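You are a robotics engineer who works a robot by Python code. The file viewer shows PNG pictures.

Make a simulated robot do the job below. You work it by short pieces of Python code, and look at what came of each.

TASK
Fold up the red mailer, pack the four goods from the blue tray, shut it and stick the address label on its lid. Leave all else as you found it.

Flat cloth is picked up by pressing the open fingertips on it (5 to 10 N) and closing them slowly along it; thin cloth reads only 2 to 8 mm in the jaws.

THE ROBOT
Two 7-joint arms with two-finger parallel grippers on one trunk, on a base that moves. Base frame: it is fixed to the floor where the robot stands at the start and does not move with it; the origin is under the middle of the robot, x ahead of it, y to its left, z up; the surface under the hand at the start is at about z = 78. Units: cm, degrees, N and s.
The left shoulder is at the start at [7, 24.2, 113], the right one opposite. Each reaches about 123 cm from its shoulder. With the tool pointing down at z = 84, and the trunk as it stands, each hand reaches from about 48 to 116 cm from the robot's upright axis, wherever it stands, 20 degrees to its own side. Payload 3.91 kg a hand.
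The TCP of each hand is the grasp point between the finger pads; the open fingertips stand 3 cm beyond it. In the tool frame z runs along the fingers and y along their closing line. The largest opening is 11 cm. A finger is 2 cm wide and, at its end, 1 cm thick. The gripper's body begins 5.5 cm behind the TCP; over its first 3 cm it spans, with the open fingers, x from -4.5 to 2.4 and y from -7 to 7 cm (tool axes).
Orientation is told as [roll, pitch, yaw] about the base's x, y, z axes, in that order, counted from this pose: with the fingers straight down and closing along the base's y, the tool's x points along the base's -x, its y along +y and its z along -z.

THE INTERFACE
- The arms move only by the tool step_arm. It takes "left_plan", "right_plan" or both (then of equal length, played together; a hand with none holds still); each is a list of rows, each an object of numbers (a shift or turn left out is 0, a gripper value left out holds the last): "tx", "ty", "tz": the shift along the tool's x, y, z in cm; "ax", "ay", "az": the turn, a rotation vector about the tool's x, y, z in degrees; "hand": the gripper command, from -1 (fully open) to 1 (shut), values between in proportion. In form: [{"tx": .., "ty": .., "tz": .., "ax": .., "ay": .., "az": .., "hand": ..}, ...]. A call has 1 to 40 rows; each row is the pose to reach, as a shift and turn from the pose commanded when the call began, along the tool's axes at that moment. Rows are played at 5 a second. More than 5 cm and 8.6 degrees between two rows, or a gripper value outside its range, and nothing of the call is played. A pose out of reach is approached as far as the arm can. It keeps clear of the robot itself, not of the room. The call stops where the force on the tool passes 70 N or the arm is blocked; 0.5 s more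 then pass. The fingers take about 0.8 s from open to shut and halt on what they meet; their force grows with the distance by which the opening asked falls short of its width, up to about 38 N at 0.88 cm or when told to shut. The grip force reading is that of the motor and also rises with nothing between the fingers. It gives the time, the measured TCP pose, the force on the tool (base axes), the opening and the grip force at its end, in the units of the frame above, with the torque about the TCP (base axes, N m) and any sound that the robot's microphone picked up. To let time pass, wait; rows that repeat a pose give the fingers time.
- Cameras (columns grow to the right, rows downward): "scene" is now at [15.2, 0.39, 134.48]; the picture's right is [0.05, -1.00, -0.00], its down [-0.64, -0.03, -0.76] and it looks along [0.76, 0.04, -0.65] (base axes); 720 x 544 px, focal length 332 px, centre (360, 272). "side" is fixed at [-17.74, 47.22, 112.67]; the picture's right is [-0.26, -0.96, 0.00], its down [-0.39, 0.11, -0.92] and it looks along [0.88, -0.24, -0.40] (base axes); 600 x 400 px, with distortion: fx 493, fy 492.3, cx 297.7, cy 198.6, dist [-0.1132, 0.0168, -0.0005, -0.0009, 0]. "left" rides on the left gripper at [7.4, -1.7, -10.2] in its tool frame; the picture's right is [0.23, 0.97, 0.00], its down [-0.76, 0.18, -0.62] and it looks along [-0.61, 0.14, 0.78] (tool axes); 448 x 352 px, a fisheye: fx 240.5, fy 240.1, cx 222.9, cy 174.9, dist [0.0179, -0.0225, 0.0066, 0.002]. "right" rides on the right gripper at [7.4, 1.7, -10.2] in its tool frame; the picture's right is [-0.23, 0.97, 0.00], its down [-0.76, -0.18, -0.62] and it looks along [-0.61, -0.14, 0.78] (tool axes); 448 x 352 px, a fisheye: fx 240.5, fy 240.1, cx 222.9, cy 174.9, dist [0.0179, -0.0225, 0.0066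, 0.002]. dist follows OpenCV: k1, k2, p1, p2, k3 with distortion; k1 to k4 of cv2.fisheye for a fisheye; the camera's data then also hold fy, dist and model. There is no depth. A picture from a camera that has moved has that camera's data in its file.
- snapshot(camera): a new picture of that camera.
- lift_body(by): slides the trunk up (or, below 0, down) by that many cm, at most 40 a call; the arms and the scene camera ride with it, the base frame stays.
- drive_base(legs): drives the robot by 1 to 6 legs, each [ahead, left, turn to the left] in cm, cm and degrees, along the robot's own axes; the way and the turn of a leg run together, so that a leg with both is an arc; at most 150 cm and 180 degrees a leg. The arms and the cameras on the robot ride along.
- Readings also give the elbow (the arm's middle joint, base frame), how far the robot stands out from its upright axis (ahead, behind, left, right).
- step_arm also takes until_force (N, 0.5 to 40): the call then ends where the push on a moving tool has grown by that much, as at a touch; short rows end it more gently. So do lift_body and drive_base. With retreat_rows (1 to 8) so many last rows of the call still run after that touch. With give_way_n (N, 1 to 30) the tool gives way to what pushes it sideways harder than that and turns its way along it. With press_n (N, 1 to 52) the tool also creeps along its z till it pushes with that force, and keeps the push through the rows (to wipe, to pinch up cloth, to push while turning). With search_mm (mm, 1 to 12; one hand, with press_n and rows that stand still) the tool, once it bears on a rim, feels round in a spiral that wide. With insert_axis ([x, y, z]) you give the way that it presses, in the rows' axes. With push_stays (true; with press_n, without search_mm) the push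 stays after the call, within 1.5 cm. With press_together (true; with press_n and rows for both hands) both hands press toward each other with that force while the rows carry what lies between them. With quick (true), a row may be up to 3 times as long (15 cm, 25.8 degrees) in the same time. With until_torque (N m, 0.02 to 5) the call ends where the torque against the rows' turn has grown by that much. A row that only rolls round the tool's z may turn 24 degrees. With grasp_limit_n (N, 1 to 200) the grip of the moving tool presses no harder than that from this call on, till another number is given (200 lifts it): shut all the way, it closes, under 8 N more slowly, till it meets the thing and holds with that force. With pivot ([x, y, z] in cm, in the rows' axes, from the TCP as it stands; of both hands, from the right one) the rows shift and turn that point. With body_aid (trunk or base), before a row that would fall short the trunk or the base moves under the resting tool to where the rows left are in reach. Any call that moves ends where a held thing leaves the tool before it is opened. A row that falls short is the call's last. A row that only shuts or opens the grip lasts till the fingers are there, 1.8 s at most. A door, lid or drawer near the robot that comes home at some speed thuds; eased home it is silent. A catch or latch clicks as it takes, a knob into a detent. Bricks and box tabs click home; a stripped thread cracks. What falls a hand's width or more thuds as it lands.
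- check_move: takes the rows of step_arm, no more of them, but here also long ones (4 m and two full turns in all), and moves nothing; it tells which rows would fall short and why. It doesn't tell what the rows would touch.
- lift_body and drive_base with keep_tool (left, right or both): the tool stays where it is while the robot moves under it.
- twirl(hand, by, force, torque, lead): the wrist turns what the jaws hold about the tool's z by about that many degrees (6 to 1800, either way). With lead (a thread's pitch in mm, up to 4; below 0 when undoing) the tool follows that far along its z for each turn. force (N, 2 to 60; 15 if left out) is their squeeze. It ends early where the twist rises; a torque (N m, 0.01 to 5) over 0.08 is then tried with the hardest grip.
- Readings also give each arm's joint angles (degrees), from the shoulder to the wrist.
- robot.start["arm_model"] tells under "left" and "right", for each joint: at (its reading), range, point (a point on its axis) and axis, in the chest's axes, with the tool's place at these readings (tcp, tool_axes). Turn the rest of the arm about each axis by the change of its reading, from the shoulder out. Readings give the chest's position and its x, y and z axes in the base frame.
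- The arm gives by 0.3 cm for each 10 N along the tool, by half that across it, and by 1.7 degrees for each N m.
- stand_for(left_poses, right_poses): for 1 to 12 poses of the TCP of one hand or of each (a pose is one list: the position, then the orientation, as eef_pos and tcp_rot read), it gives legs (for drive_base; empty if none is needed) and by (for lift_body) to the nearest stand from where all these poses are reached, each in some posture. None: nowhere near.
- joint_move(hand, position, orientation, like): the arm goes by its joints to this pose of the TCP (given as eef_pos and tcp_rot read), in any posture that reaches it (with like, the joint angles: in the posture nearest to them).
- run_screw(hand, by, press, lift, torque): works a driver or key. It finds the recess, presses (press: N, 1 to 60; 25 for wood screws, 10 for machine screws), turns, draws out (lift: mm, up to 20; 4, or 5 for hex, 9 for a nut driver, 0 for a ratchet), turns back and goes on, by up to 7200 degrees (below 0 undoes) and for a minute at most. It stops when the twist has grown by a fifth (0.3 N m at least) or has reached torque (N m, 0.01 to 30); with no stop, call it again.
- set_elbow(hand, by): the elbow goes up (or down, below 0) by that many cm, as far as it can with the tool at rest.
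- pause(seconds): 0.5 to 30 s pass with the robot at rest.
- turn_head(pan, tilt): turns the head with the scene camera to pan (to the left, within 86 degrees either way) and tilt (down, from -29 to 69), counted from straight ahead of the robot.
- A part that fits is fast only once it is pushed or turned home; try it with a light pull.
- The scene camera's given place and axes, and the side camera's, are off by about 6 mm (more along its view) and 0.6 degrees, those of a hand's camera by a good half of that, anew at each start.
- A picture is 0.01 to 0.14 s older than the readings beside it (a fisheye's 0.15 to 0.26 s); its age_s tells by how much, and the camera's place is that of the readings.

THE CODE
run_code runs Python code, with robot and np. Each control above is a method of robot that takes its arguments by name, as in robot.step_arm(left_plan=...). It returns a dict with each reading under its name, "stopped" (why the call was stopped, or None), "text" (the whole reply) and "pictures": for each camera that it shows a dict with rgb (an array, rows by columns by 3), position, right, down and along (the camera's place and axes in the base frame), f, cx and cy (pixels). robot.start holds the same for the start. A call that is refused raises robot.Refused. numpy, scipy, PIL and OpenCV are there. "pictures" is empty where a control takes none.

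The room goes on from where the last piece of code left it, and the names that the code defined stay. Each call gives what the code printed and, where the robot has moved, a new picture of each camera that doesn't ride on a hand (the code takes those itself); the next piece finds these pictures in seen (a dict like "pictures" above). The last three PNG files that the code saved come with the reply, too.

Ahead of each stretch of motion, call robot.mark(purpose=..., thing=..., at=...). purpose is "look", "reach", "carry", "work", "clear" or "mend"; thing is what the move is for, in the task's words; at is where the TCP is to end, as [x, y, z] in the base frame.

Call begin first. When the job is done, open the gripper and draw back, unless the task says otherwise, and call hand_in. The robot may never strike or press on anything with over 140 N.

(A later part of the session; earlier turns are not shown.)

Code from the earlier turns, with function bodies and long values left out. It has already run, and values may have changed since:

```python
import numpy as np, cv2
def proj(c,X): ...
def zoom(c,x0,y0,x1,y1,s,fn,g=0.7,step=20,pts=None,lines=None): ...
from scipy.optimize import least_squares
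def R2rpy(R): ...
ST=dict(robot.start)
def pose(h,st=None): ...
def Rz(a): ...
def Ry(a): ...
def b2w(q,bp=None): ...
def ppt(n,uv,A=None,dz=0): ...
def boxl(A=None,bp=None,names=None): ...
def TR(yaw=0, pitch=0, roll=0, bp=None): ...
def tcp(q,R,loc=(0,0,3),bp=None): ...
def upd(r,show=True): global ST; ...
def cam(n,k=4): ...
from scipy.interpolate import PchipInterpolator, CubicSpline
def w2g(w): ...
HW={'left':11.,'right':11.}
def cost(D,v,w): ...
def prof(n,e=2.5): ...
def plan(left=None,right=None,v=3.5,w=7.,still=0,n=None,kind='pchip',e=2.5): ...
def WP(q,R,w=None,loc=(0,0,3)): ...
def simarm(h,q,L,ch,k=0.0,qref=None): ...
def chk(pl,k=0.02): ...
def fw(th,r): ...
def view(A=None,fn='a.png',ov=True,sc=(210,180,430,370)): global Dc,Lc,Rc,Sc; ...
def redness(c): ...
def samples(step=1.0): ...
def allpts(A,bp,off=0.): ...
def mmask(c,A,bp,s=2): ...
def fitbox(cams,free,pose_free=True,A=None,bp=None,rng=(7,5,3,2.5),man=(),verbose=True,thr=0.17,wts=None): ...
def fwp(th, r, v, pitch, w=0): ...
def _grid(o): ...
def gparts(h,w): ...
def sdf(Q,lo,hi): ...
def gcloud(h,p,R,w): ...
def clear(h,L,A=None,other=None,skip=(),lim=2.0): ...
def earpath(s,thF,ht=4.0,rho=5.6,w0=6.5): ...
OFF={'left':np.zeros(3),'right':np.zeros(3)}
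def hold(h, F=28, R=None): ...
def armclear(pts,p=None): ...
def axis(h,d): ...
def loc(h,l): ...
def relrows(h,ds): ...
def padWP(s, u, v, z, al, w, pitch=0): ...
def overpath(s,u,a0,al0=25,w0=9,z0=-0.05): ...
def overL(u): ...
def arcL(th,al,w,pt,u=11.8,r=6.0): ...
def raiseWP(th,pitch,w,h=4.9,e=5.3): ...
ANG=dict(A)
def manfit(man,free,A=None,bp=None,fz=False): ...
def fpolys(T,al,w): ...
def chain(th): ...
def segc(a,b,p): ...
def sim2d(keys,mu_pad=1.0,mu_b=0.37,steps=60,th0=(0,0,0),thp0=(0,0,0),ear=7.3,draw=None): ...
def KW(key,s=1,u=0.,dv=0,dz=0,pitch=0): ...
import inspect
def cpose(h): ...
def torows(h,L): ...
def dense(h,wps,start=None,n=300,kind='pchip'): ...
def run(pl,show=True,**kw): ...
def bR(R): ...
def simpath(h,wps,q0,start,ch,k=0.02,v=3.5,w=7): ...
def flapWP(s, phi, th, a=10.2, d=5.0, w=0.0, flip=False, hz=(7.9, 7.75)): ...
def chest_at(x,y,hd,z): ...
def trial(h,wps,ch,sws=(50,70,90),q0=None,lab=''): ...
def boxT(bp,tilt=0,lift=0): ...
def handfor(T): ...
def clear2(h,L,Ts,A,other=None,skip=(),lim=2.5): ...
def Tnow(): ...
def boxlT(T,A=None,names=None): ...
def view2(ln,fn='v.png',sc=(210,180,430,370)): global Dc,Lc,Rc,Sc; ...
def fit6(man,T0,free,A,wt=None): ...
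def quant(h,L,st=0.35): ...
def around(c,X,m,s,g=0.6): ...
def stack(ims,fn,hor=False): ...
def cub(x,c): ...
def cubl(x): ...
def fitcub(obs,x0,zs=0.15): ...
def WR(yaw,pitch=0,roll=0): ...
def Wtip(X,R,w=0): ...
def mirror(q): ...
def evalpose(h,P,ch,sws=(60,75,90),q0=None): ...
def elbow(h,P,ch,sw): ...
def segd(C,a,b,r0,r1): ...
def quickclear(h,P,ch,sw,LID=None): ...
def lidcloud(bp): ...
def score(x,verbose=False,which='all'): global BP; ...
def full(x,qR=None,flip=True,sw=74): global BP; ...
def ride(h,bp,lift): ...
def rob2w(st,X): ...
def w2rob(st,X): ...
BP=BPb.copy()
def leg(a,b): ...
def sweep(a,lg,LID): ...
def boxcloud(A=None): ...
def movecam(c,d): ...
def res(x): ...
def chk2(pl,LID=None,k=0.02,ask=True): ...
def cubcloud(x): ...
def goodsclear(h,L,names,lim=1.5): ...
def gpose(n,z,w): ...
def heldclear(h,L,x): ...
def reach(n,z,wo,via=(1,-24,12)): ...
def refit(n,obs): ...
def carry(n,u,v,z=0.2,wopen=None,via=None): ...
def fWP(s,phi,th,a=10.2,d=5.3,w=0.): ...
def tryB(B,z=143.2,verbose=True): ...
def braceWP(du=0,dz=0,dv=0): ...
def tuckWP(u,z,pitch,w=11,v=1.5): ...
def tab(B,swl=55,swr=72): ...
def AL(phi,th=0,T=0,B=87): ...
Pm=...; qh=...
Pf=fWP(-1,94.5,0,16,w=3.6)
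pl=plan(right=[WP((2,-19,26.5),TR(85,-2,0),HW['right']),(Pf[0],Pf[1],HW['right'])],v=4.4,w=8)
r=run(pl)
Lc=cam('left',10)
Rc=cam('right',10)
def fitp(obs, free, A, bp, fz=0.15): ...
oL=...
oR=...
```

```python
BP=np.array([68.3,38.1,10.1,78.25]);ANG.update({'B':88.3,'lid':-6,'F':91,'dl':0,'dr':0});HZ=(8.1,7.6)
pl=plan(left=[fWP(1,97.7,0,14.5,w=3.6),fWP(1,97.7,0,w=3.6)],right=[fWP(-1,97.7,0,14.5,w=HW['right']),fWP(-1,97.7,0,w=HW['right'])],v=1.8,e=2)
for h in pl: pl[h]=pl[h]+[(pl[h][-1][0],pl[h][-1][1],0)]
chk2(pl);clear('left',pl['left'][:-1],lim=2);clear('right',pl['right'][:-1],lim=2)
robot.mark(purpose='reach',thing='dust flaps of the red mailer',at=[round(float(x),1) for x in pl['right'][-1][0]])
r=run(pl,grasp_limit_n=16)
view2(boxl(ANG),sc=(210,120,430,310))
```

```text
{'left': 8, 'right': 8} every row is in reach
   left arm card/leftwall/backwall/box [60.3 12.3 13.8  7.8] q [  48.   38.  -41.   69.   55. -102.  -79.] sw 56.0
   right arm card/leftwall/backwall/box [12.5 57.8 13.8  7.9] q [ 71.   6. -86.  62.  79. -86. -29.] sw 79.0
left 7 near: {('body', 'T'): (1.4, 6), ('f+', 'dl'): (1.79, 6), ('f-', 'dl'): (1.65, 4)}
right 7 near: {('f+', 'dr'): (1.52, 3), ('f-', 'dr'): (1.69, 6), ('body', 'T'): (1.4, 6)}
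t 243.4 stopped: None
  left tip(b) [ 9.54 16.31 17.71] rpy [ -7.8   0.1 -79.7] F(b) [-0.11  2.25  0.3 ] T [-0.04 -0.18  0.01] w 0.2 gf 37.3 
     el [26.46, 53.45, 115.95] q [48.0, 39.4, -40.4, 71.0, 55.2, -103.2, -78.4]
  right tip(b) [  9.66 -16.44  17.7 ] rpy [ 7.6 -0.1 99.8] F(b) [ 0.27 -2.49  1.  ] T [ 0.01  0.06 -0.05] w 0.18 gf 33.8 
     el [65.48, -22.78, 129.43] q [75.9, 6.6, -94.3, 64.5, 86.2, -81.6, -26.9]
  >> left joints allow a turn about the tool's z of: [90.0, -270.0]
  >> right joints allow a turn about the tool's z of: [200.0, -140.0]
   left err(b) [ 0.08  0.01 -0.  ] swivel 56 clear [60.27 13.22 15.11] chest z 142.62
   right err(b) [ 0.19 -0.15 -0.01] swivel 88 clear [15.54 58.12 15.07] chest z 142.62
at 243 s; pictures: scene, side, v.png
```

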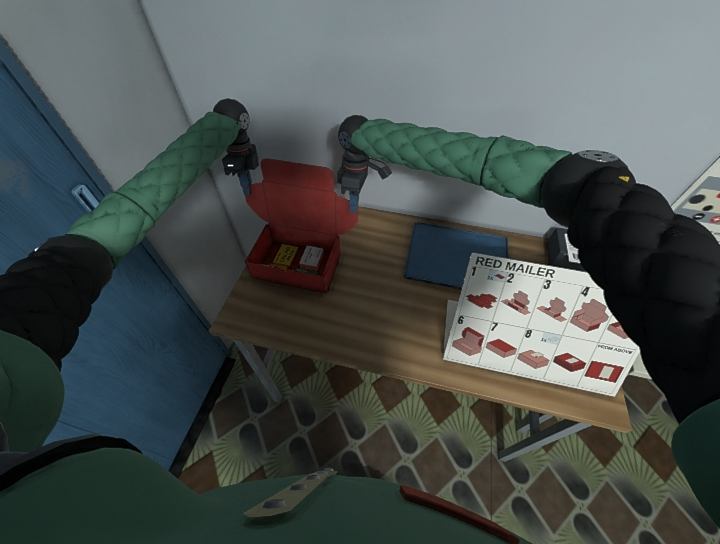

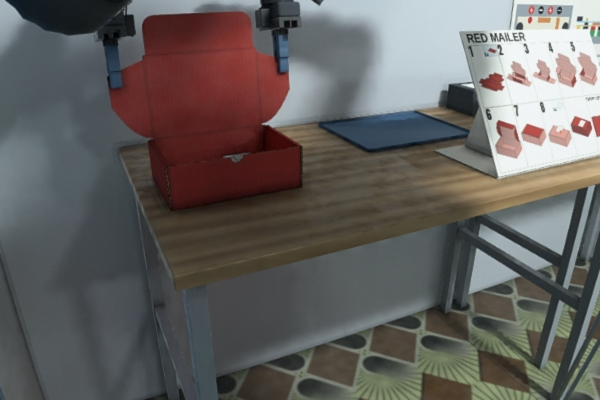

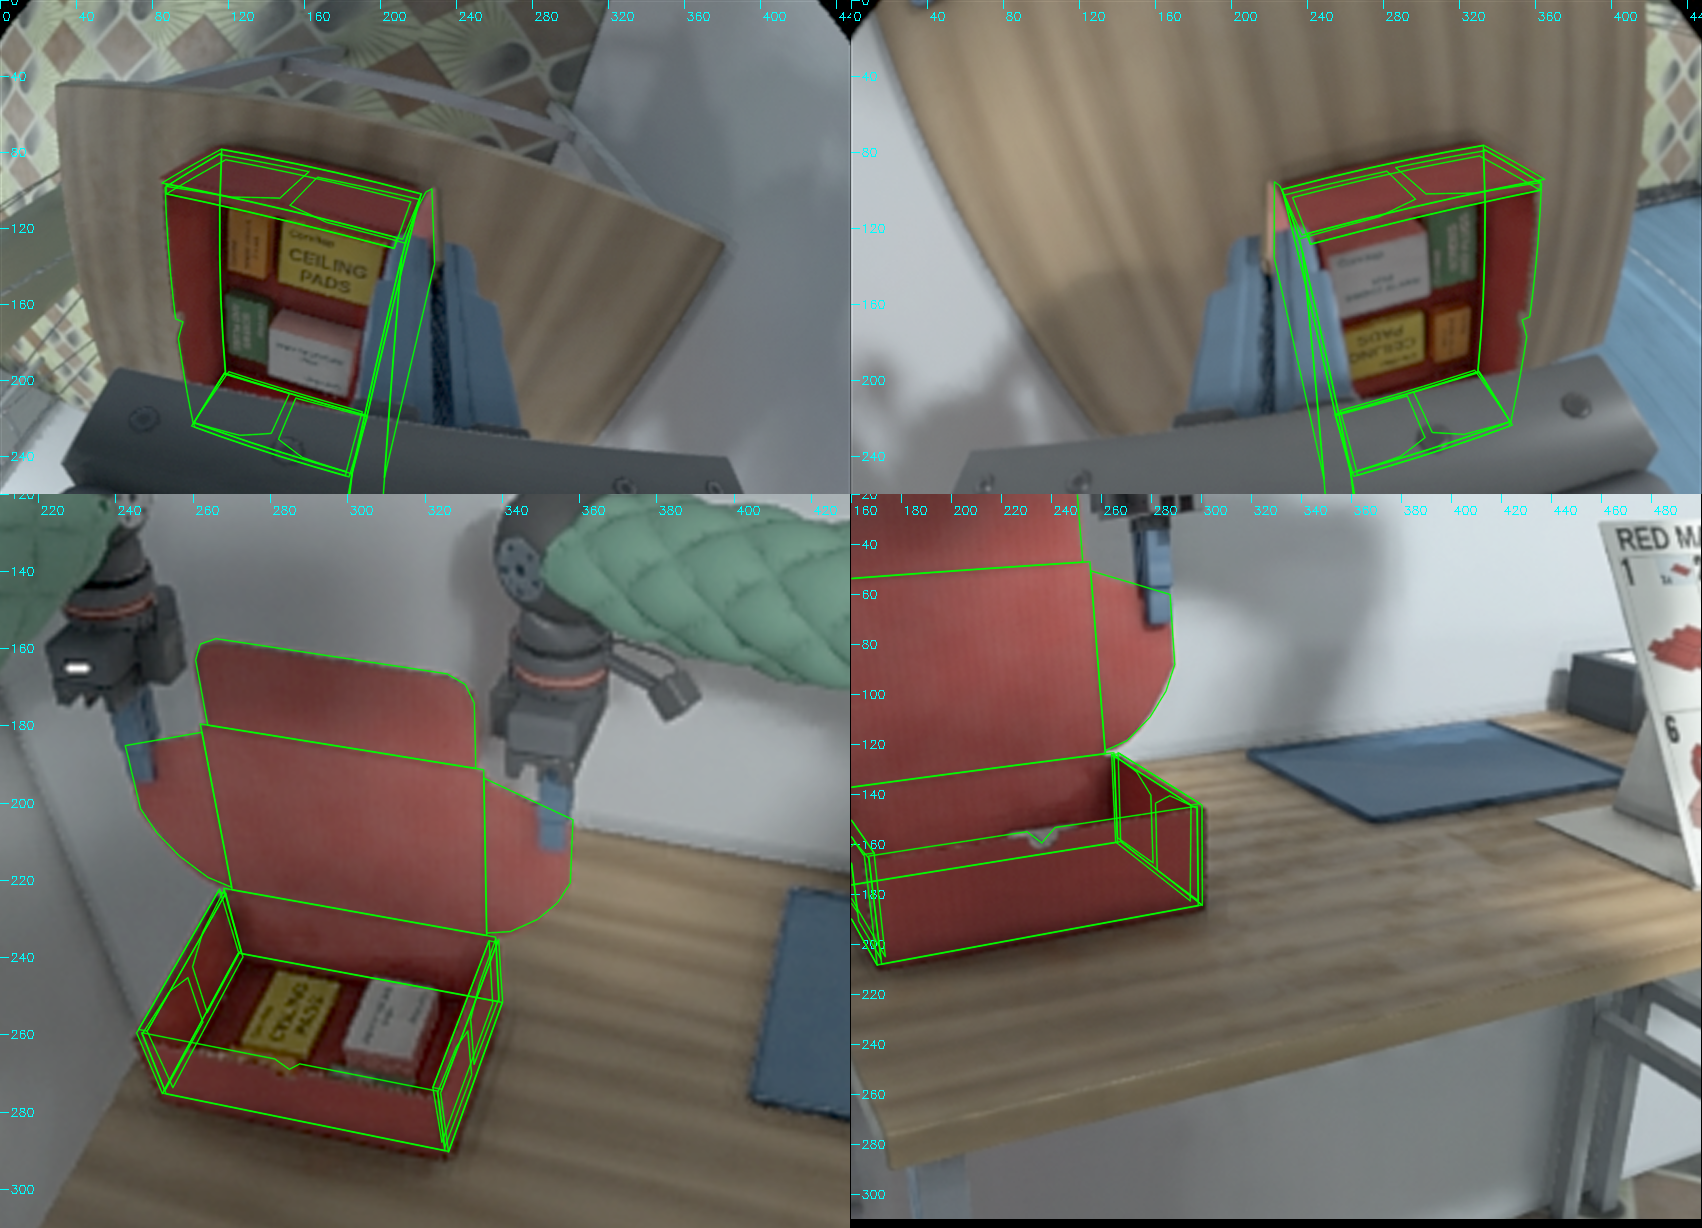

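```python
def arc(keys,n,e=2.0):
    keys=np.array(keys,float);s=np.r_[0,np.cumsum(np.linalg.norm(np.diff(keys,axis=0),axis=1))]
    K=PchipInterpolator(s,keys)(prof(n,e)*s[-1]);return K
K=arc([(97.7,0),(95,30),(89,70),(78,100)],16)
dR=np.array([0.1,-0.1,0]) # right hand's present offset, kept
def both(K,**kw): return {'left':[fWP(1,p,t,**kw) for p,t in K],'right':[(lambda P:(P[0]+Rz(BP[2])@dR*max(0,1-t/60),P[1],P[2]))(fWP(-1,p,t,**kw)) for p,t in K]}
pl=both(K);chk2(pl,boxcloud(AL(85,60,0,88)))
clear('left',pl['left'],lambda i:AL(K[i][0],K[i][1],0,88.5),pl['right'],skip=('dl',),lim=2)
robot.mark(purpose='work',thing='dust flaps of the red mailer',at=[round(float(x),1) for x in pl['right'][-1][0]])
r=run(pl)
view2(boxl(AL(78,100,0,88.5)),sc=(210,120,430,310))
```

```text
{'left': 16, 'right': 16} every row is in reach
   left arm card/leftwall/backwall/box [52.  12.6 14.6  6.9] q [ 24.  36. -18.  98.  39. -97.  25.] sw 43.0
   right arm card/leftwall/backwall/box [ 7.  51.2 14.6  6.9] q [ 61.   5. -80.  81.  49. -89.  87.] sw 66.0
left 16 near: {('body', 'T'): (-0.18, 15)}
t 247.5 stopped: None
  left tip(b) [ 0.97  9.96 16.54] rpy [ -2.  -11.6  20.2] F(b) [0.45 1.95 4.1 ] T [-0.    0.09 -0.07] w 0.26 gf 16.1 
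     el [13.92, 48.33, 103.04] q [22.9, 35.7, -16.5, 98.8, 38.1, -97.6, 24.3]
  right tip(b) [  0.67 -10.1   16.67] rpy [  2.  -11.6   0.3] F(b) [ 0.98 -0.78 -2.  ] T [-0.09  0.13 -0.01] w 0.22 gf 16.5 
     el [64.41, -22.41, 126.91] q [73.0, 5.9, -96.2, 82.4, 61.7, -78.8, 95.1]
  >> left joints allow a turn about the tool's z of: [210.0, -200.0]
  >> right joints allow a turn about the tool's z of: [110.0, -270.0]
   left err(b) [ 0.11 -0.12  0.05] swivel 42 clear [51.86 15.46 27.28] chest z 142.86
   right err(b) [-0.19 -0.02  0.18] swivel 85 clear [13.74 51.13 27.65] chest z 142.86
at 248 s; pictures: scene, side, v.png
```

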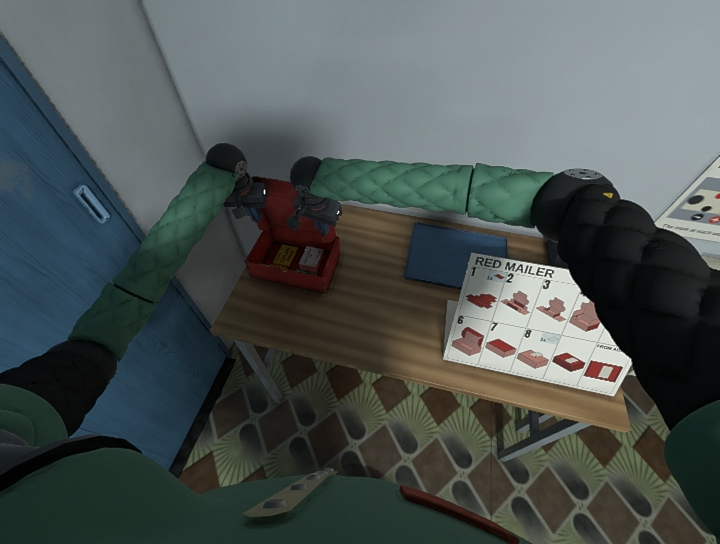

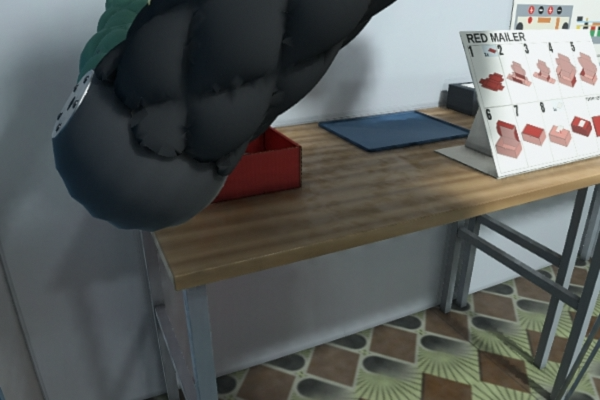

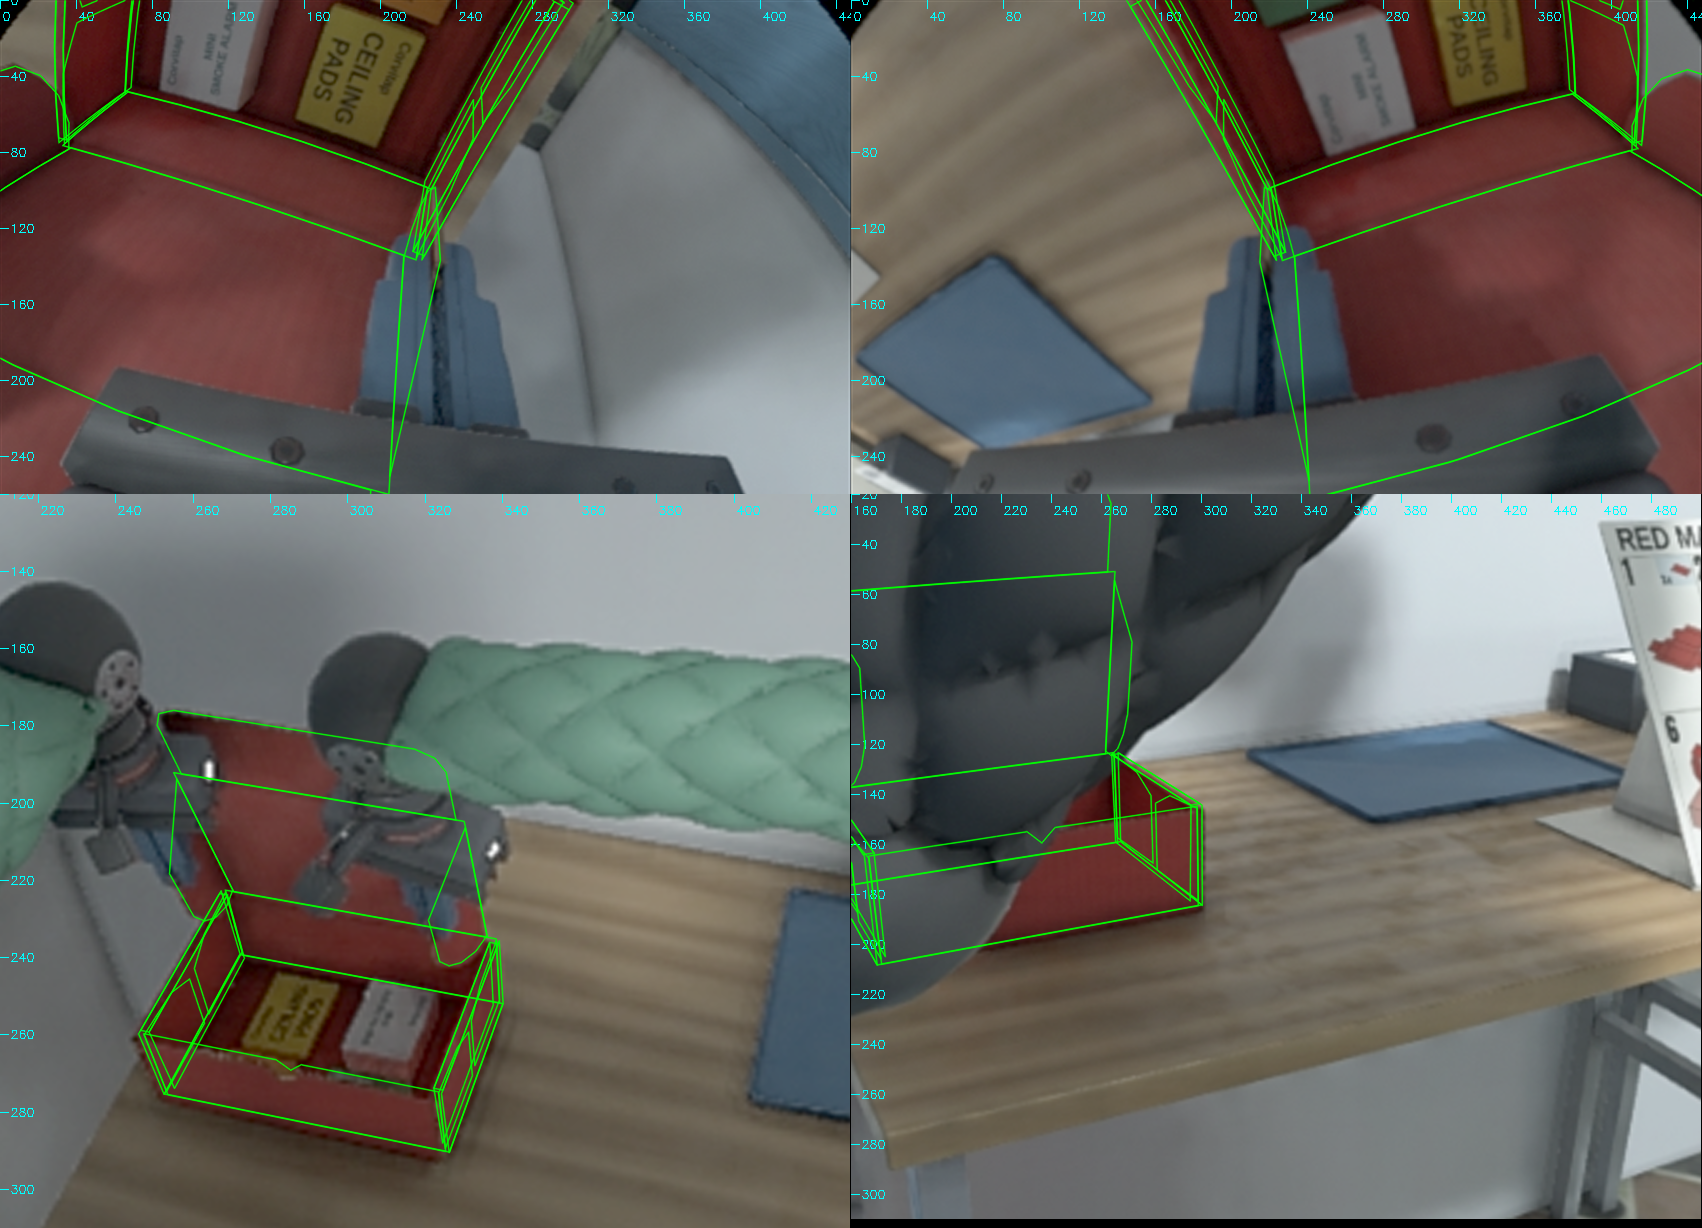

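```python
for h in pl: OFF[h]=0.5*(pl[h][-1][0]-pose(h)[0])
K=arc([(78,100),(58,100),(40,95)],10);dR=np.zeros(3)
pl=both(K);chk2(pl,boxcloud(AL(50,95,0,89)))
clear('left',pl['left'],lambda i:AL(K[i][0],K[i][1],0,89),pl['right'],skip=('dl',),lim=2.5)
robot.mark(purpose='work',thing='lid of the red mailer',at=[round(float(x),1) for x in pl['right'][-1][0]])
r=run(pl)
view2(boxl(AL(40,95,0,89)),sc=(210,140,430,330))
```

```text
{'left': 10, 'right': 10} every row is in reach
   left arm card/leftwall/backwall/box [51.8 14.5 27.5  6. ] q [ -1.  37.  -9. 107.  23. -49.  23.] sw 47.0
   right arm card/leftwall/backwall/box [ 7.1 50.9 27.5  6. ] q [  62.    6. -103.   90.   11.  -85.  109.] sw 81.0
left 10 near: {('body', 'T'): (-0.2, 0), ('f+', 'gl'): (1.54, 9), ('f+', 'il'): (1.54, 9), ('f+', 'fel'): (2.12, 9), ('f+', 'ol'): (1.65, 9), ('f-', 'ol'): (2.26, 9), ('f-', 'gl'): (1.84, 9), ('f-', 'il'): (1.84, 9)}
t 250.0 stopped: None
  left tip(b) [-2.98 10.6  10.21] rpy [ -5.9 -50.2  17.9] F(b) [0.65 1.92 4.3 ] T [ 0.05 -0.09 -0.01] w 0.26 gf 15.9 
     el [-3.85, 43.81, 98.23] q [-1.8, 35.1, -7.3, 108.2, 22.4, -49.4, 20.6]
  right tip(b) [ -3.17 -10.32  10.17] rpy [  6.3 -49.9   1.8] F(b) [-0.95 -1.35 -1.6 ] T [-0.02 -0.02 -0.01] w 0.22 gf 16.2 
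     el [62.83, -19.61, 124.02] q [71.1, 2.6, -113.9, 90.8, 19.1, -83.5, 120.3]
  >> left joints allow a turn about the tool's z of: [300.0, -120.0]
  >> right joints allow a turn about the tool's z of: [110.0, -320.0]
   left err(b) [0.11 0.05 0.08] swivel 44 clear [52.26 16.18 37.17] chest z 142.73
   right err(b) [-0.07  0.22  0.05] swivel 95 clear [11.58 51.02 37.31] chest z 142.73
at 250 s; pictures: scene, side, v.png
```

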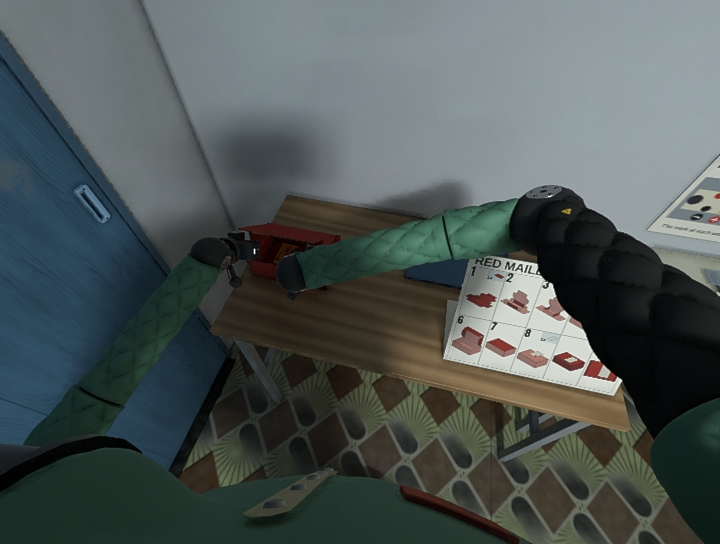

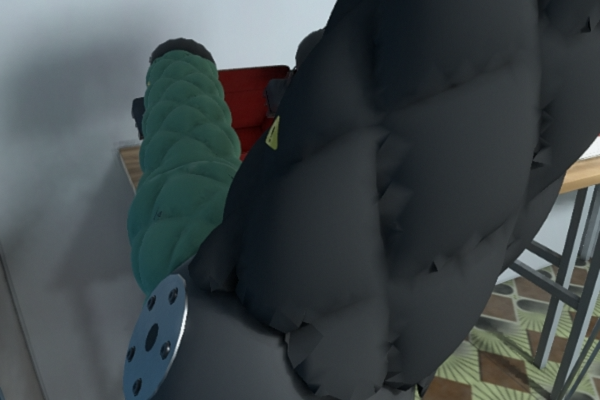

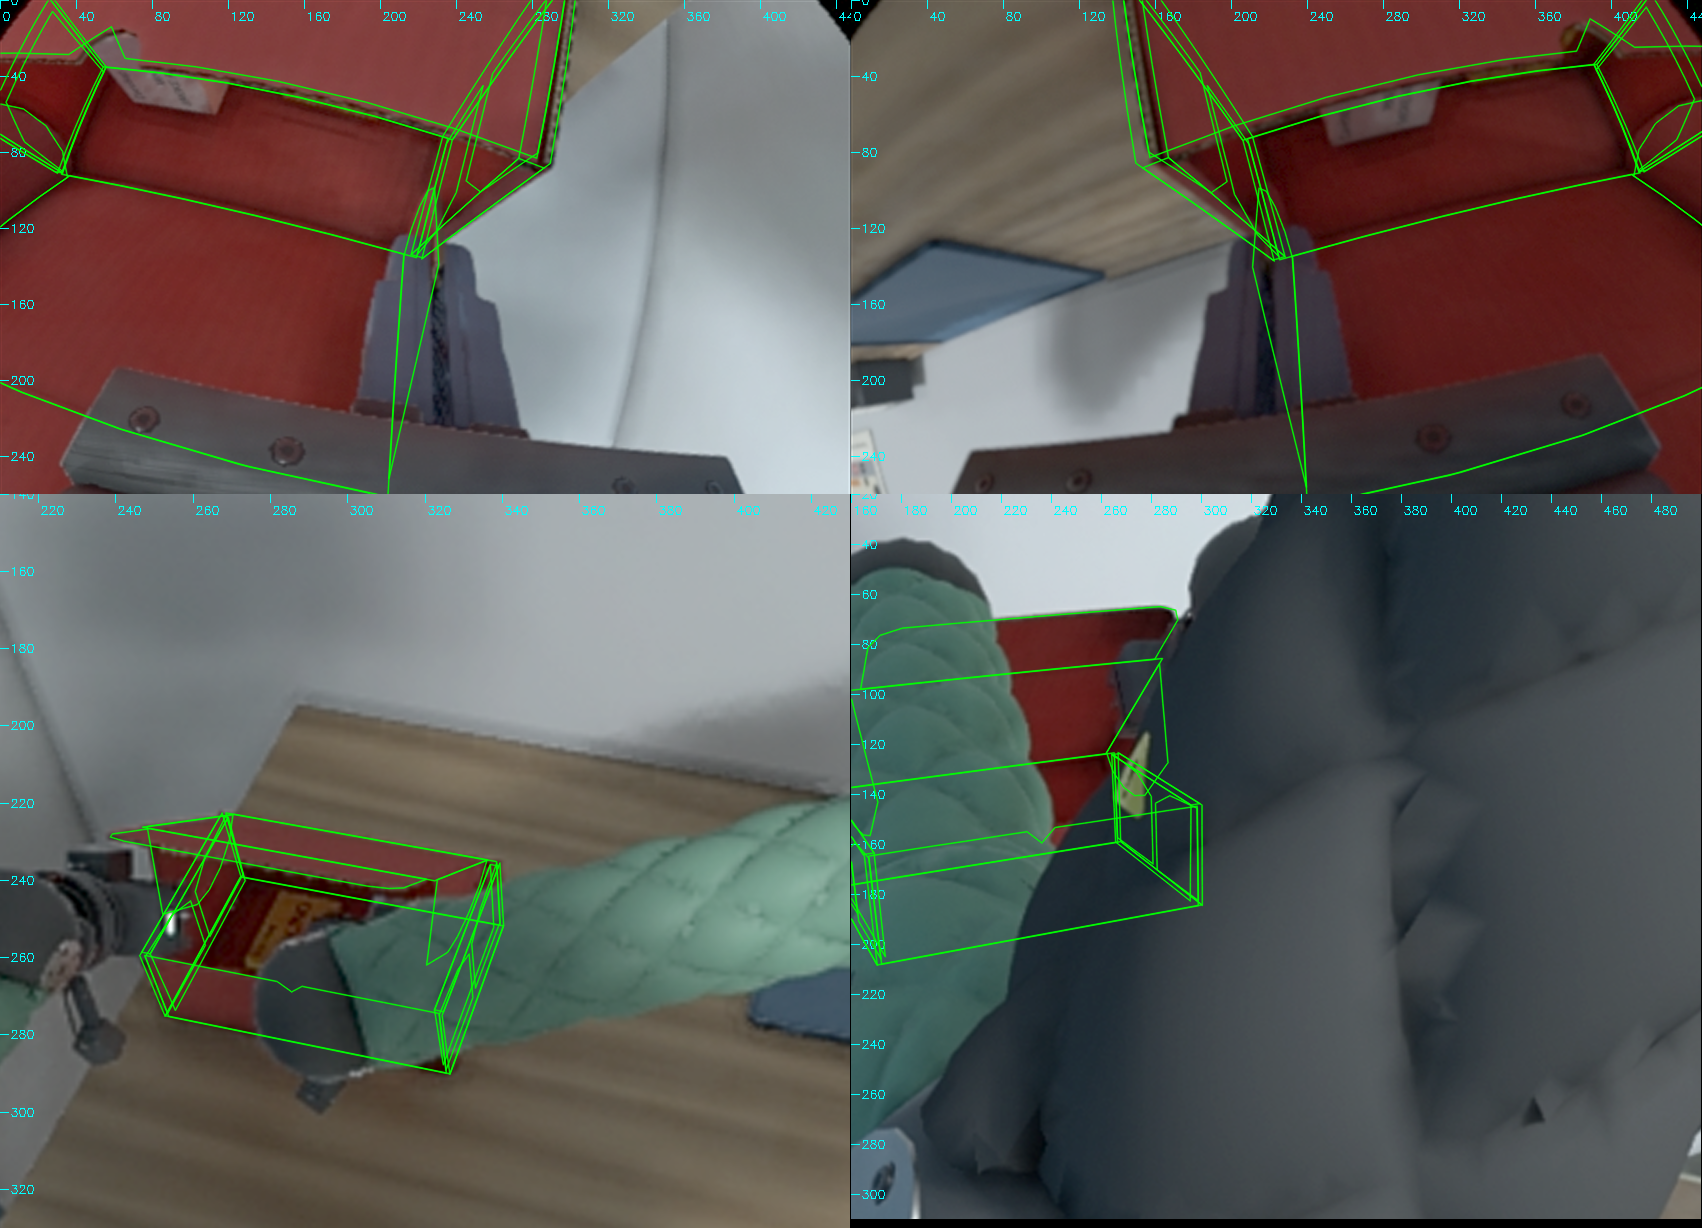

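```python
import math
H2=np.array([8.0,7.6])
def tk(phi,th,d=7.1):
    a=np.radians(phi);b=np.radians(phi-th);C=H2+15.35*np.array([-np.cos(a),np.sin(a)]);return C+d*np.array([-np.cos(b),np.sin(b)])
def axes2(pitch):
    p=np.radians(pitch);return np.array([np.sin(p),-np.cos(p)]),np.array([np.cos(p),np.sin(p)])  # along fingers, toward rear finger
def sim_tuck(path,mup=0.6,muo=0.35,tf=14.,phi0=40,steps=500,k=1.24,muw=0.35):
    # path rows: front pad tip (u,z), pitch, w ; torques in N cm
    kl,kt=k*22,k*20.8;q=[math.radians(phi0),0.];v=[0.,0.];bmax=math.radians(52);tmax=0;an={};kc=40.;fa=q[0];out=[];r15=math.radians(15)
    I1,I2=kc*500*5,kc*50*5
    for i in range(len(path)-1):
        for j in range(steps):
            x=path[i]+(path[i+1]-path[i])*(j/steps);p=math.radians(x[2]);zx,zz=math.sin(p),-math.cos(p);yx,yz=math.cos(p),math.sin(p);w=x[3]
            a=q[0];b=q[0]-q[1];cx,cz=8-15.35*math.cos(a),7.6+15.35*math.sin(a);tx,tz=cx-7.0*math.cos(b),cz+7.0*math.sin(b)
            Q=[0.,0.];Fs=[0.,0.]
            def app(px,pz,fx,fz,body):
                Q[0]+=-((px-8)*fz-(pz-7.6)*fx);Fs[0]+=fx;Fs[1]+=fz
                if body: Q[1]+=((px-cx)*fz-(pz-cz)*fx)
            def con(id_,pen,nx,nz,sl,tx_,tz_,mu,px,pz,body):
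                if pen<=0: an.pop(id_,None);return
                N=kc*pen;s0=an.get(id_,sl);T=-kc*(sl-s0)
                if abs(T)>mu*N: T=math.copysign(mu*N,T);s0=sl+T/kc
                an[id_]=s0;app(px,pz,N*nx+T*tx_,N*nz+T*tz_,body)
            # tuck tip against the front pad and the front wall
            ly=(tx-x[0])*yx+(tz-x[1])*yz;lz=(tx-x[0])*zx+(tz-x[1])*zz
            con('tp',(0.15-ly) if (-8.5<lz<0.05 and ly>-0.6) else 0,yx,yz,lz,zx,zz,mup,tx,tz,1)
            con('tw',(0.15-(tx+7.75)) if (tz<7.6 and tx>-8.0) else 0,1,0,tz,0,1,muw,tx,tz,1)
            for nm,oy,mu in(('f0',0,mup),('f1',-1,muo),('r0',w,mup),('r1',w+1,muo)):
                px,pz=x[0]+oy*yx,x[1]+oy*yz
                for body,(ox,oz,an_,Ln) in enumerate(((8,7.6,a,15.35),(cx,cz,b,7.0))):
                    ex,ez=-math.cos(an_),math.sin(an_);nx,nz=ez,-ex;s=(px-ox)*ex+(pz-oz)*ez;hh=(px-ox)*nx+(pz-oz)*nz
                    con((nm,body),(0.15-hh) if (0<s<Ln and hh>-0.5) else 0,-nx,-nz,-s,ex,ez,mu,px,pz,body)
            be=math.pi/2-q[0];bmax=max(bmax,be);tmax=max(tmax,q[1])
            Q[0]+=kl*(be-0.57*max(0,bmax-r15))-3*math.cos(a);Q[1]-=kt*(q[1]-0.57*max(0,tmax-r15))
            T=-3000*(q[0]-fa)
            if abs(T)>tf: T=math.copysign(tf,T);fa=q[0]+T/3000
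            Q[0]+=T
            v[0]=v[0]*0.93+Q[0]/I1*2;v[1]=v[1]*0.93+Q[1]/I2*2;q[0]+=v[0];q[1]+=v[1]
        out.append((math.degrees(q[0]),math.degrees(q[1]),tx,tz,Fs[0],Fs[1]))
    return np.array(out)
def stroke(phi=40,p0=-24,s0=1.3):
    P=[]
    for th,pt,gap in[(0,p0,1.0),(0,p0,0),(12,p0+2,0),(25,p0*0.7,0),(38,p0*0.4,0),(50,p0*0.15,0),(60,0,0)]:
        z_,y_=axes2(pt);e=tk(phi,th,7.0);P.append([*(e+z_*s0-y_*(0.15+gap)),pt,11])
    f=np.array(P[-1][:2]);rear=f+[11,0]
    for th in(72,84,96,108):
        d=(tk(phi,th,0)[1]-f[1])/np.sin(np.radians(th-phi));u=tk(phi,th,min(d,7))[0]-0.16;P.append([u,f[1],0,rear[0]-u])
    f=np.array(P[-1][:2]);w=P[-1][3]
    for ph in np.linspace(phi,18,5)[1:]:
        a=np.radians(phi-ph);Rm=np.array([[np.cos(a),-np.sin(a)],[np.sin(a),np.cos(a)]]);P.append([*(H2+Rm@(f-H2)),phi-ph,w])
    return np.array(P)
P2=stroke();print(P2.round(2));print('rear tip over lid',[round(float((np.array(p[:2])+axes2(p[2])[1]*p[3]-H2)@[np.sin(np.radians(40)),np.cos(np.radians(40))])-0.15,2) for p in P2[:11]])
for kw in[{},{'mup':0.45},{'mup':0.35},{'mup':1.0},{'tf':8.},{'tf':25.}]:
    o=sim_tuck(P2,**kw);print(kw,'\n phi',o[:,0].round(),'\n th ',o[:,1].round(),'\n Fu ',o[:,4].round(1),'tip end',o[-1,2:4].round(1))
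```

```text
[[-10.7   21.25 -24.    11.  ]
 [ -9.79  20.84 -24.    11.  ]
 [-10.57  19.6  -22.    11.  ]
 [-11.04  18.08 -16.8   11.  ]
 [-11.12  16.45  -9.6   11.  ]
 [-10.88  14.96  -3.6   11.  ]
 [-10.49  13.77   0.    11.  ]
 [ -9.83  13.77   0.    10.34]
 [ -7.74  13.77   0.     8.26]
 [ -6.41  13.77   0.     6.92]
 [ -5.41  13.77   0.     5.92]
 [ -5.94  12.46   5.5    5.92]
 [ -6.34  11.1   11.     5.92]
 [ -6.61   9.71  16.5    5.92]
 [ -6.75   8.3   22.     5.92]]
rear tip over lid [1.32, 1.59, 0.51, -0.03, -0.09, -0.12, -0.23, -0.23, -0.23, -0.23, -0.23]
{} 
 phi [40. 40. 40. 40. 40. 39. 39. 39. 39. 39. 34. 28. 23. 17.] 
 th  [ 0.  0.  0.  0.  0.  0.  0. -0.  0.  0.  0.  0.  0.  0.] 
 Fu  [ 0.   0.  -0.3 -0.4 -0.4 -0.4 -0.4 -0.4 -0.4 -0.4 -1.6 -1.4 -1.2 -1. ] tip end [-13.4  14.2]
{'mup': 0.45} 
 phi [40. 40. 40. 40. 40. 39. 39. 39. 39. 39. 34. 28. 23. 17.] 
 th  [ 0.  0.  0.  0.  0.  0.  0. -0. -0. -0. -0. -0. -0.  0.] 
 Fu  [ 0.   0.  -0.4 -0.7 -0.7 -0.8 -0.8 -0.2 -0.2 -0.2 -1.6 -1.4 -1.2 -1. ] tip end [-13.4  14.2]
{'mup': 0.35} 
 phi [40. 40. 40. 40. 40. 39. 39. 39. 39. 39. 34. 28. 23. 17.] 
 th  [ 0.  0.  0.  0.  0.  0.  0. -0. -0. -0. -0. -0.  0.  0.] 
 Fu  [ 0.   0.  -0.6 -0.9 -0.9 -1.  -1.  -0.3 -0.3 -0.3 -1.6 -1.4 -1.2 -1. ] tip end [-13.4  14.2]
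{'mup': 1.0} 
 phi [40. 40. 40. 40. 40. 39. 39. 39. 39. 39. 34. 28. 23. 17.] 
 th  [ 0.  0.  0.  0.  0.  0.  0. -0. -0. -0. -0.  0.  0.  0.] 
 Fu  [ 0.   0.   0.2  0.3  0.3  0.4  0.4 -0.3 -0.3 -0.3 -1.6 -1.4 -1.2 -1. ] tip end [-13.4  14.2]
{'tf': 8.0} 
 phi [48. 43. 40. 40. 40. 39. 39. 39. 39. 39. 33. 28. 22. 17.] 
 th  [ 0.  0.  0.  0.  0.  0.  0. -0. -0. -0. -0. -0.  0.  0.] 
 Fu  [ 0.  -0.4 -0.3 -0.3 -0.3 -0.3 -0.3 -0.7 -0.7 -0.7 -1.3 -1.1 -1.  -0.8] tip end [-13.4  14.1]
{'tf': 25.0} 
 phi [40. 40. 40. 40. 40. 39. 39. 39. 39. 39. 34. 28. 23. 17.] 
 th  [ 0.  0.  0.  0.  0.  0.  0. -0. -0.  0.  0.  0.  0.  0.] 
 Fu  [ 0.   0.  -0.2 -0.4 -0.5 -0.6 -0.6 -0.9 -0.9 -0.9 -2.2 -2.  -1.7 -1.3] tip end [-13.3  14.2]
at 250 s; pictures: none, as the robot has not moved
```

```python
def tail(P,phi,zf=None):
    f=np.array(P[-1][:2]);rear=np.array([f[0]+11,f[1]])
    for th in(72,84,96,108):
        d=(tk(phi,th,0)[1]-f[1])/np.sin(np.radians(th-phi));u=tk(phi,th,min(d,7))[0]-0.16;P.append([u,f[1],0,rear[0]-u])
    f=np.array(P[-1][:2]);w=P[-1][3]
    for ph in np.linspace(phi,18,5)[1:]:
        a=np.radians(phi-ph);Rm=np.array([[np.cos(a),-np.sin(a)],[np.sin(a),np.cos(a)]]);P.append([*(H2+Rm@(f-H2)),phi-ph,w])
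    return np.array(P)
def strokeP(phi=40,p0=-26,s0=1.1,eps=0.45):
    z_,y_=axes2(p0);e=tk(phi,0,7.0);rad=(H2-e)/np.linalg.norm(H2-e);d=np.array([np.cos(np.radians(68)),-np.sin(np.radians(68))])
    c=e+z_*s0-y_*0.15;L=eps/(d@rad);P=[[*(c-d*1.2),p0,11],[*(c+d*L),p0,11]]
    for th,pt in[(30,p0*0.8),(40,p0*0.5),(50,p0*0.2),(60,0)]:
        z_,y_=axes2(pt);P.append([*(tk(phi,th,7.0)+z_*s0-y_*0.15),pt,11])
    return tail(P,phi)
def show(P,cases,phi0=40):
    for kw in cases:
        kw=dict(kw);dx=kw.pop('d',(0,0));o=sim_tuck(P+[dx[0],dx[1],0,0],phi0=phi0,steps=350,**kw)
        print(kw,dx,'phi',o[:,0].round().astype(int),'th',o[:,1].round().astype(int),'Fmax',np.abs(o[:,4]).max().round(1),'end',o[-1,2:4].round(1))
cases=[{},{'mup':0.45},{'mup':1.0},{'tf':9.},{'tf':25.},{'d':(0.3,-0.2)},{'d':(-0.25,0.15)},{'d':(0,-0.5)}]
np.set_printoptions(linewidth=220)
PP=strokeP();print(PP.round(1).tolist());show(PP,cases)
def strokeF(phi0=46,phi=40):
    P=[]
    for ph,th,d,gap,pt in[(phi0,0,6.2,1,-5),(phi0,0,6.2,0,-5),(phi0,20,6.1,0,-5),(phi0-2,40,5.8,0,0),(phi0-4,60,5.4,0,5),(phi,80,4.9,0,5),(phi,95,4.4,0,0),(phi,108,4.0,0,0)]:
        b=np.radians(ph-th);n=np.array([np.sin(b),np.cos(b)]);c=tk(ph,th,d)+n*(0.15+gap);z_,y_=axes2(pt)
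        if y_@n>0: c=c+y_*1.0*(1 if th<30 else 0.5)
        P.append([*c,pt,min(11,0.3-c[0])])
    f=np.array(P[-1][:2]);w=P[-1][3]
    for ph in np.linspace(phi,18,5)[1:]:
        a=np.radians(phi-ph);Rm=np.array([[np.cos(a),-np.sin(a)],[np.sin(a),np.cos(a)]]);P.append([*(H2+Rm@(f-H2)),phi-ph,w])
    return np.array(P)
print('face');show(strokeF(40,38),[{},{'tf':9.},{'tf':25.},{'mup':0.4}])
```

```text
[[-10.2, 22.2, -26.0, 11.0], [-9.5, 20.6, -26.0, 11.0], [-11.2, 17.7, -20.8, 11.0], [-11.2, 16.4, -13.0, 11.0], [-10.9, 15.2, -5.2, 11.0], [-10.5, 14.0, 0.0, 11.0], [-9.5, 14.0, 0.0, 10.0], [-7.5, 14.0, 0.0, 8.1], [-6.3, 14.0, 0.0, 6.8], [-5.3, 14.0, 0.0, 5.8], [-5.9, 12.7, 5.5, 5.8], [-6.3, 11.3, 11.0, 5.8], [-6.6, 9.9, 16.5, 5.8], [-6.7, 8.5, 22.0, 5.8]]
{} (0, 0) phi [41 35 37 39 40 42 47 36 38 32 27 21 16] th [  2  13  31  47  58  66  88  91 106 106 106 106 106] Fmax 17.6 end [-6.8  4.8]
{'mup': 0.45} (0, 0) phi [41 35 37 39 40 42 34 36 38 33 27 22 16] th [  2  13  31  47  58  66  73  91 106 106 106 106 106] Fmax 16.7 end [-6.8  4.9]
{'mup': 1.0} (0, 0) phi [41 35 37 39 40 42 47 56 58 58 58 58 58] th [  2  13  31  47  58  66  88  93 100  88  49  49  49] Fmax 20.2 end [-7.  21.8]
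{'tf': 9.0} (0, 0) phi [45 34 37 40 41 45 54 54 54 54 54 54 54] th [ 0 -7 10 30 43 58 31 32 32 32 32 32 32] Fmax 13.5 end [-7.4 22.7]
{'tf': 25.0} (0, 0) phi [40 35 37 39 40 42 43 39 40 35 29 24 18] th [  2  14  31  47  58  66  96  93 106 106 106 106 106] Fmax 17.2 end [-6.9  5.5]
{} (0.3, -0.2) phi [47 29 29 29 29 29 30 33 34 29 23 18 12] th [ 27  21  19  31  45  49  66  94 114 113 113 113 113] Fmax 10.9 end [-5.7  3.9]
{} (-0.25, 0.15) phi [40 34 37 39 39 42 47 57 60 60 60 60 60] th [ 0  9 26 42 53 61 85 85 92 41 44 44 44] Fmax 10.5 end [-6.3 22.9]
{} (0, -0.5) phi [45 32 33 37 39 35 35 35 35 32 26 21 15] th [18  1  3 13 29 10 10 10 10 10 10 10 10] Fmax 24.0 end [-13.8  12.2]
face
{} (0, 0) phi [40 40 33 27 23 21 21 16 11  6  1] th [ 1 18 23 30 21 15 11 11 11 11 11] Fmax 0.8 end [-14.2   6.8]
{'tf': 9.0} (0, 0) phi [42 39 31 24 21 21 21 16 11  6  1] th [ 7 15 17 15 10  6  2  3  3  3  3] Fmax 0.5 end [-14.3   7.7]
{'tf': 25.0} (0, 0) phi [40 40 37 37 38 37 37 32 27 22 17] th [  1  19  37  61  78  93 106 106 106 106 106] Fmax 8.5 end [-6.8  5.2]
{'mup': 0.4} (0, 0) phi [40 40 33 27 23 21 21 16 11  6  1] th [ 1 18 23 30 21 15 11 11 11 11 11] Fmax 0.8 end [-14.2   6.8]
at 250 s; pictures: none, as the robot has not moved
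```

```python
def sim_tuck2(path,phi0=40,tmax0=0,**kw):
    src=inspect.getsource(sim_tuck).replace('def sim_tuck(','def _st(').replace('q=[math.radians(phi0),0.]','q=[math.radians(phi0),0.57*max(0,math.radians(%g-15))]'%tmax0).replace('tmax=0;','tmax=math.radians(%g);'%tmax0)
    g={'math':math,'np':np};exec(src,g);return g['_st'](path,phi0=phi0,**kw)
def corner(ph,th,d,pt,gap=0,w=None):
    b=np.radians(ph-th);n=np.array([np.sin(b),np.cos(b)]);c=tk(ph,th,d)+n*(0.15+gap);z_,y_=axes2(pt)
    c=c+n*max(0,y_@n)   # the finger's outer corner leads while the flap is flat
    nl=np.array([np.sin(np.radians(ph)),np.cos(np.radians(ph))]);wl=(0.15-(c-H2)@nl)/(y_@nl)
    return [*c,pt,wl if w is None else w]
def stroke2(phi=40,th0=54,thm=110):
    P=[corner(phi,th0,4.8,20,1.0,6.6),corner(phi,th0,4.8,20,0,6.6),corner(phi,70,4.6,20,0,6.6),corner(phi-1,85,4.4,20,0,6.3),corner(phi-3,98,4.2,20,0,5.6),corner(phi-5,thm,4.0,20)]
    return np.array(P+[corner(ph,thm,4.0,22) for ph in(30,25,21)])
S2_=stroke2();print(S2_.round(1).tolist())
for kw in[{},{'tf':9.},{'tf':6.},{'tf':25.},{'mup':0.4},{'mup':1.0},{'d':(0.4,0)},{'d':(-0.4,0)},{'d':(0,0.4)},{'d':(0,-0.4)},{'phi0':44}]:
    kw=dict(kw);dx=kw.pop('d',(0,0));o=sim_tuck2(S2_+[dx[0],dx[1],0,0],tmax0=108,steps=350,**kw)
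    print(kw,dx,'phi',o[:,0].round().astype(int),'th',o[:,1].round().astype(int),'Fmax',np.abs(o[:,4]).max().round(1),'end',o[-1,2:4].round(1))
```

```text
[[-8.7, 17.5, 20.0, 6.6], [-8.5, 16.6, 20.0, 6.6], [-7.8, 15.3, 20.0, 6.6], [-7.1, 14.2, 20.0, 6.3], [-6.4, 13.2, 20.0, 5.6], [-5.8, 12.6, 20.0, 4.8], [-6.1, 11.4, 22.0, 5.0], [-6.4, 10.1, 22.0, 5.4], [-6.6, 9.1, 22.0, 5.8]]
{} (0, 0) phi [40 40 40 39 36 31 26 22] th [ 55  70  85  98 108 108 108 108] Fmax 7.2 end [-6.7  6.4]
{'tf': 9.0} (0, 0) phi [43 43 42 39 36 31 26 22] th [ 60  75  88  98 108 108 108 108] Fmax 7.2 end [-6.7  6.4]
{'tf': 6.0} (0, 0) phi [44 44 43 39 36 31 26 22] th [ 62  77  89  98 108 108 108 108] Fmax 7.1 end [-6.7  6.3]
{'tf': 25.0} (0, 0) phi [40 40 40 39 36 31 26 22] th [ 54  70  85  98 108 108 108 108] Fmax 7.3 end [-6.7  6.4]
{'mup': 0.4} (0, 0) phi [40 40 40 39 36 31 26 22] th [ 55  70  85  98 108 108 108 108] Fmax 5.9 end [-6.7  6.3]
{'mup': 1.0} (0, 0) phi [40 40 40 39 36 31 26 22] th [ 55  70  86  98 108 108 108 108] Fmax 11.1 end [-6.8  6.5]
{} (0.4, 0) phi [40 40 40 38 37 32 27 22] th [ 56  73  89 102 113 113 113 113] Fmax 6.6 end [-6.1  6.5]
{} (-0.4, 0) phi [40 40 40 38 35 30 25 21] th [ 54  68  82  93 103 103 102 102] Fmax 7.0 end [-7.4  6.2]
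{} (0, 0.4) phi [40 40 40 39 37 33 28 24] th [ 53  66  82  95 106 106 107 107] Fmax 6.4 end [-6.8  6.8]
{} (0, -0.4) phi [40 40 40 38 34 29 24 20] th [ 58  74  88  99 110 109 109 108] Fmax 7.9 end [-6.6  5.9]
{'phi0': 44} (0, 0) phi [44 44 43 39 36 31 26 22] th [ 63  77  89  98 108 108 108 108] Fmax 7.2 end [-6.7  6.4]
at 250 s; pictures: none, as the robot has not moved
```

```python
H2=np.array([8.1,7.6])
def tW(ph,th,d,w,gam=0,v=-2.5,mid=False):
    b=np.radians(ph-th);n=np.array([np.sin(b),np.cos(b)]);c=tk(ph,th,d)+(0 if mid else n*0.13)
    return WP((c[0],v,c[1]),TR(90,90-(ph-th)-gam,0),w,(0,0 if mid else -w/2,3))
OFF['right']=0.5*(pl['right'][-1][0]-pose('right')[0])
def lidpt(a,d,v,ph=40):
    r=np.radians(ph);return np.array([H2[0]-a*np.cos(r)-d*np.sin(r),v,H2[1]+a*np.sin(r)-d*np.cos(r)])
p0,R0_=pose('right')
wps=[fWP(-1,40,93,14.6,w=2.6),WP(lidpt(19.5,4.6,-8.5),TR(28,50,0),2.6),WP(lidpt(24.0,2.8,-5),TR(65,50,0),3.4),tW(40,0,8.8,3.4,mid=True),tW(40,0,4.5,3.4,mid=True)]
L=plan(right=wps,v=2.6,w=8,e=2)['right'];L=[(p,R,2.6 if w<3 else 3.4) for p,R,w in L]
L=[(cpose('right')[0],R0_,2.6)]+L+[(L[-1][0],L[-1][1],0)]
pl2={'right':L};A40=AL(40,90,0,89);chk2(pl2,boxcloud(A40));clear('right',L[2:-1],A40,lim=3)
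```

```text
{'right': 20} every row is in reach
   right arm card/leftwall/backwall/box [ 9.7 42.8 36.5  7. ] q [  77.   -5. -111.   92.   28.  -89.   24.] sw 96.0
right 17 near: {('body', 'T'): (0.45, 0), ('f+', 'dr'): (1.55, 0), ('f-', 'dr'): (0.9, 0), ('f-', 'T'): (1.09, 9), ('f+', 'T'): (1.67, 14)}
at 250 s; pictures: scene, side
```

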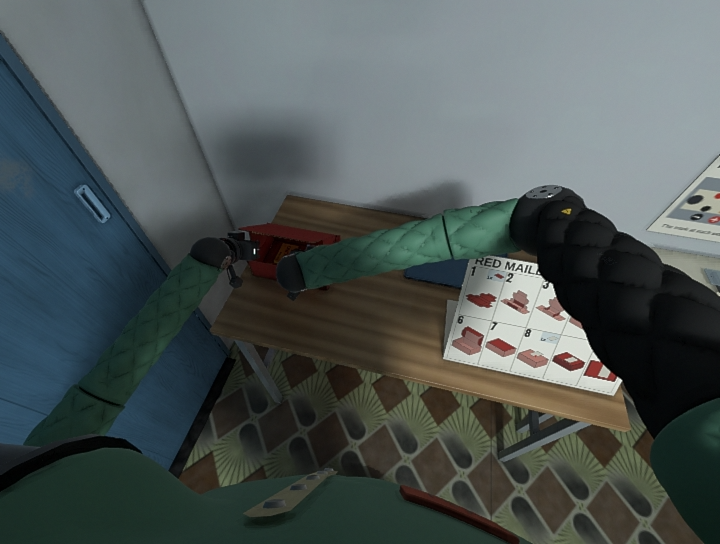

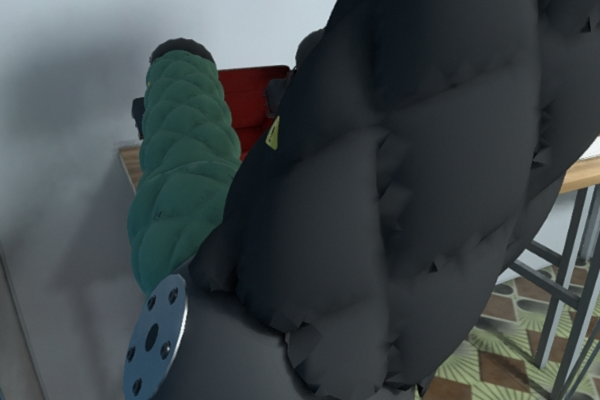

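```python
OFF['left']=0.5*(pl['left'][-1][0]-pose('left')[0])
pl2['left']=[fWP(1,40,t) for t in(93,91)]+[fWP(1,40,90.5)]*(len(L)-2)
robot.mark(purpose='reach',thing='tuck flap of the red mailer',at=[round(float(x),1) for x in L[-1][0]])
r=run(pl2)
view2(boxl(A40),sc=(210,140,430,330))
```

```text
t 256.9 stopped: None
  left tip(b) [-3.35 11.01 10.01] rpy [ -0.5 -49.7  10.8] F(b) [1.95 0.67 0.9 ] T [0.01 0.12 0.05] w 0.26 gf 16.4 
     el [-3.86, 45.27, 99.79] q [-1.5, 37.5, -9.1, 108.2, 22.7, -49.2, 18.6]
  right tip(b) [-7.44 -2.47 20.38] rpy [-50.   -0.1 100.3] F(b) [-1.82  0.02 -1.  ] T [0.12 0.07 0.21] w 0.21 gf 16.7 
     el [61.97, -8.66, 139.16] q [87.8, -9.4, -121.0, 93.5, 38.1, -83.7, 35.3]
  >> left joints allow a turn about the tool's z of: [290.0, -130.0]
  >> right joints allow a turn about the tool's z of: [200.0, -220.0]
   right err(b) [-0.33  0.02  0.02] swivel 112 clear [25.71 42.94 36.62] chest z 142.75
   left err(b) [-0.22  0.06 -0.07] swivel 47 clear [52.75 14.12 37.38] chest z 142.75
at 257 s; pictures: scene, side, v.png
```

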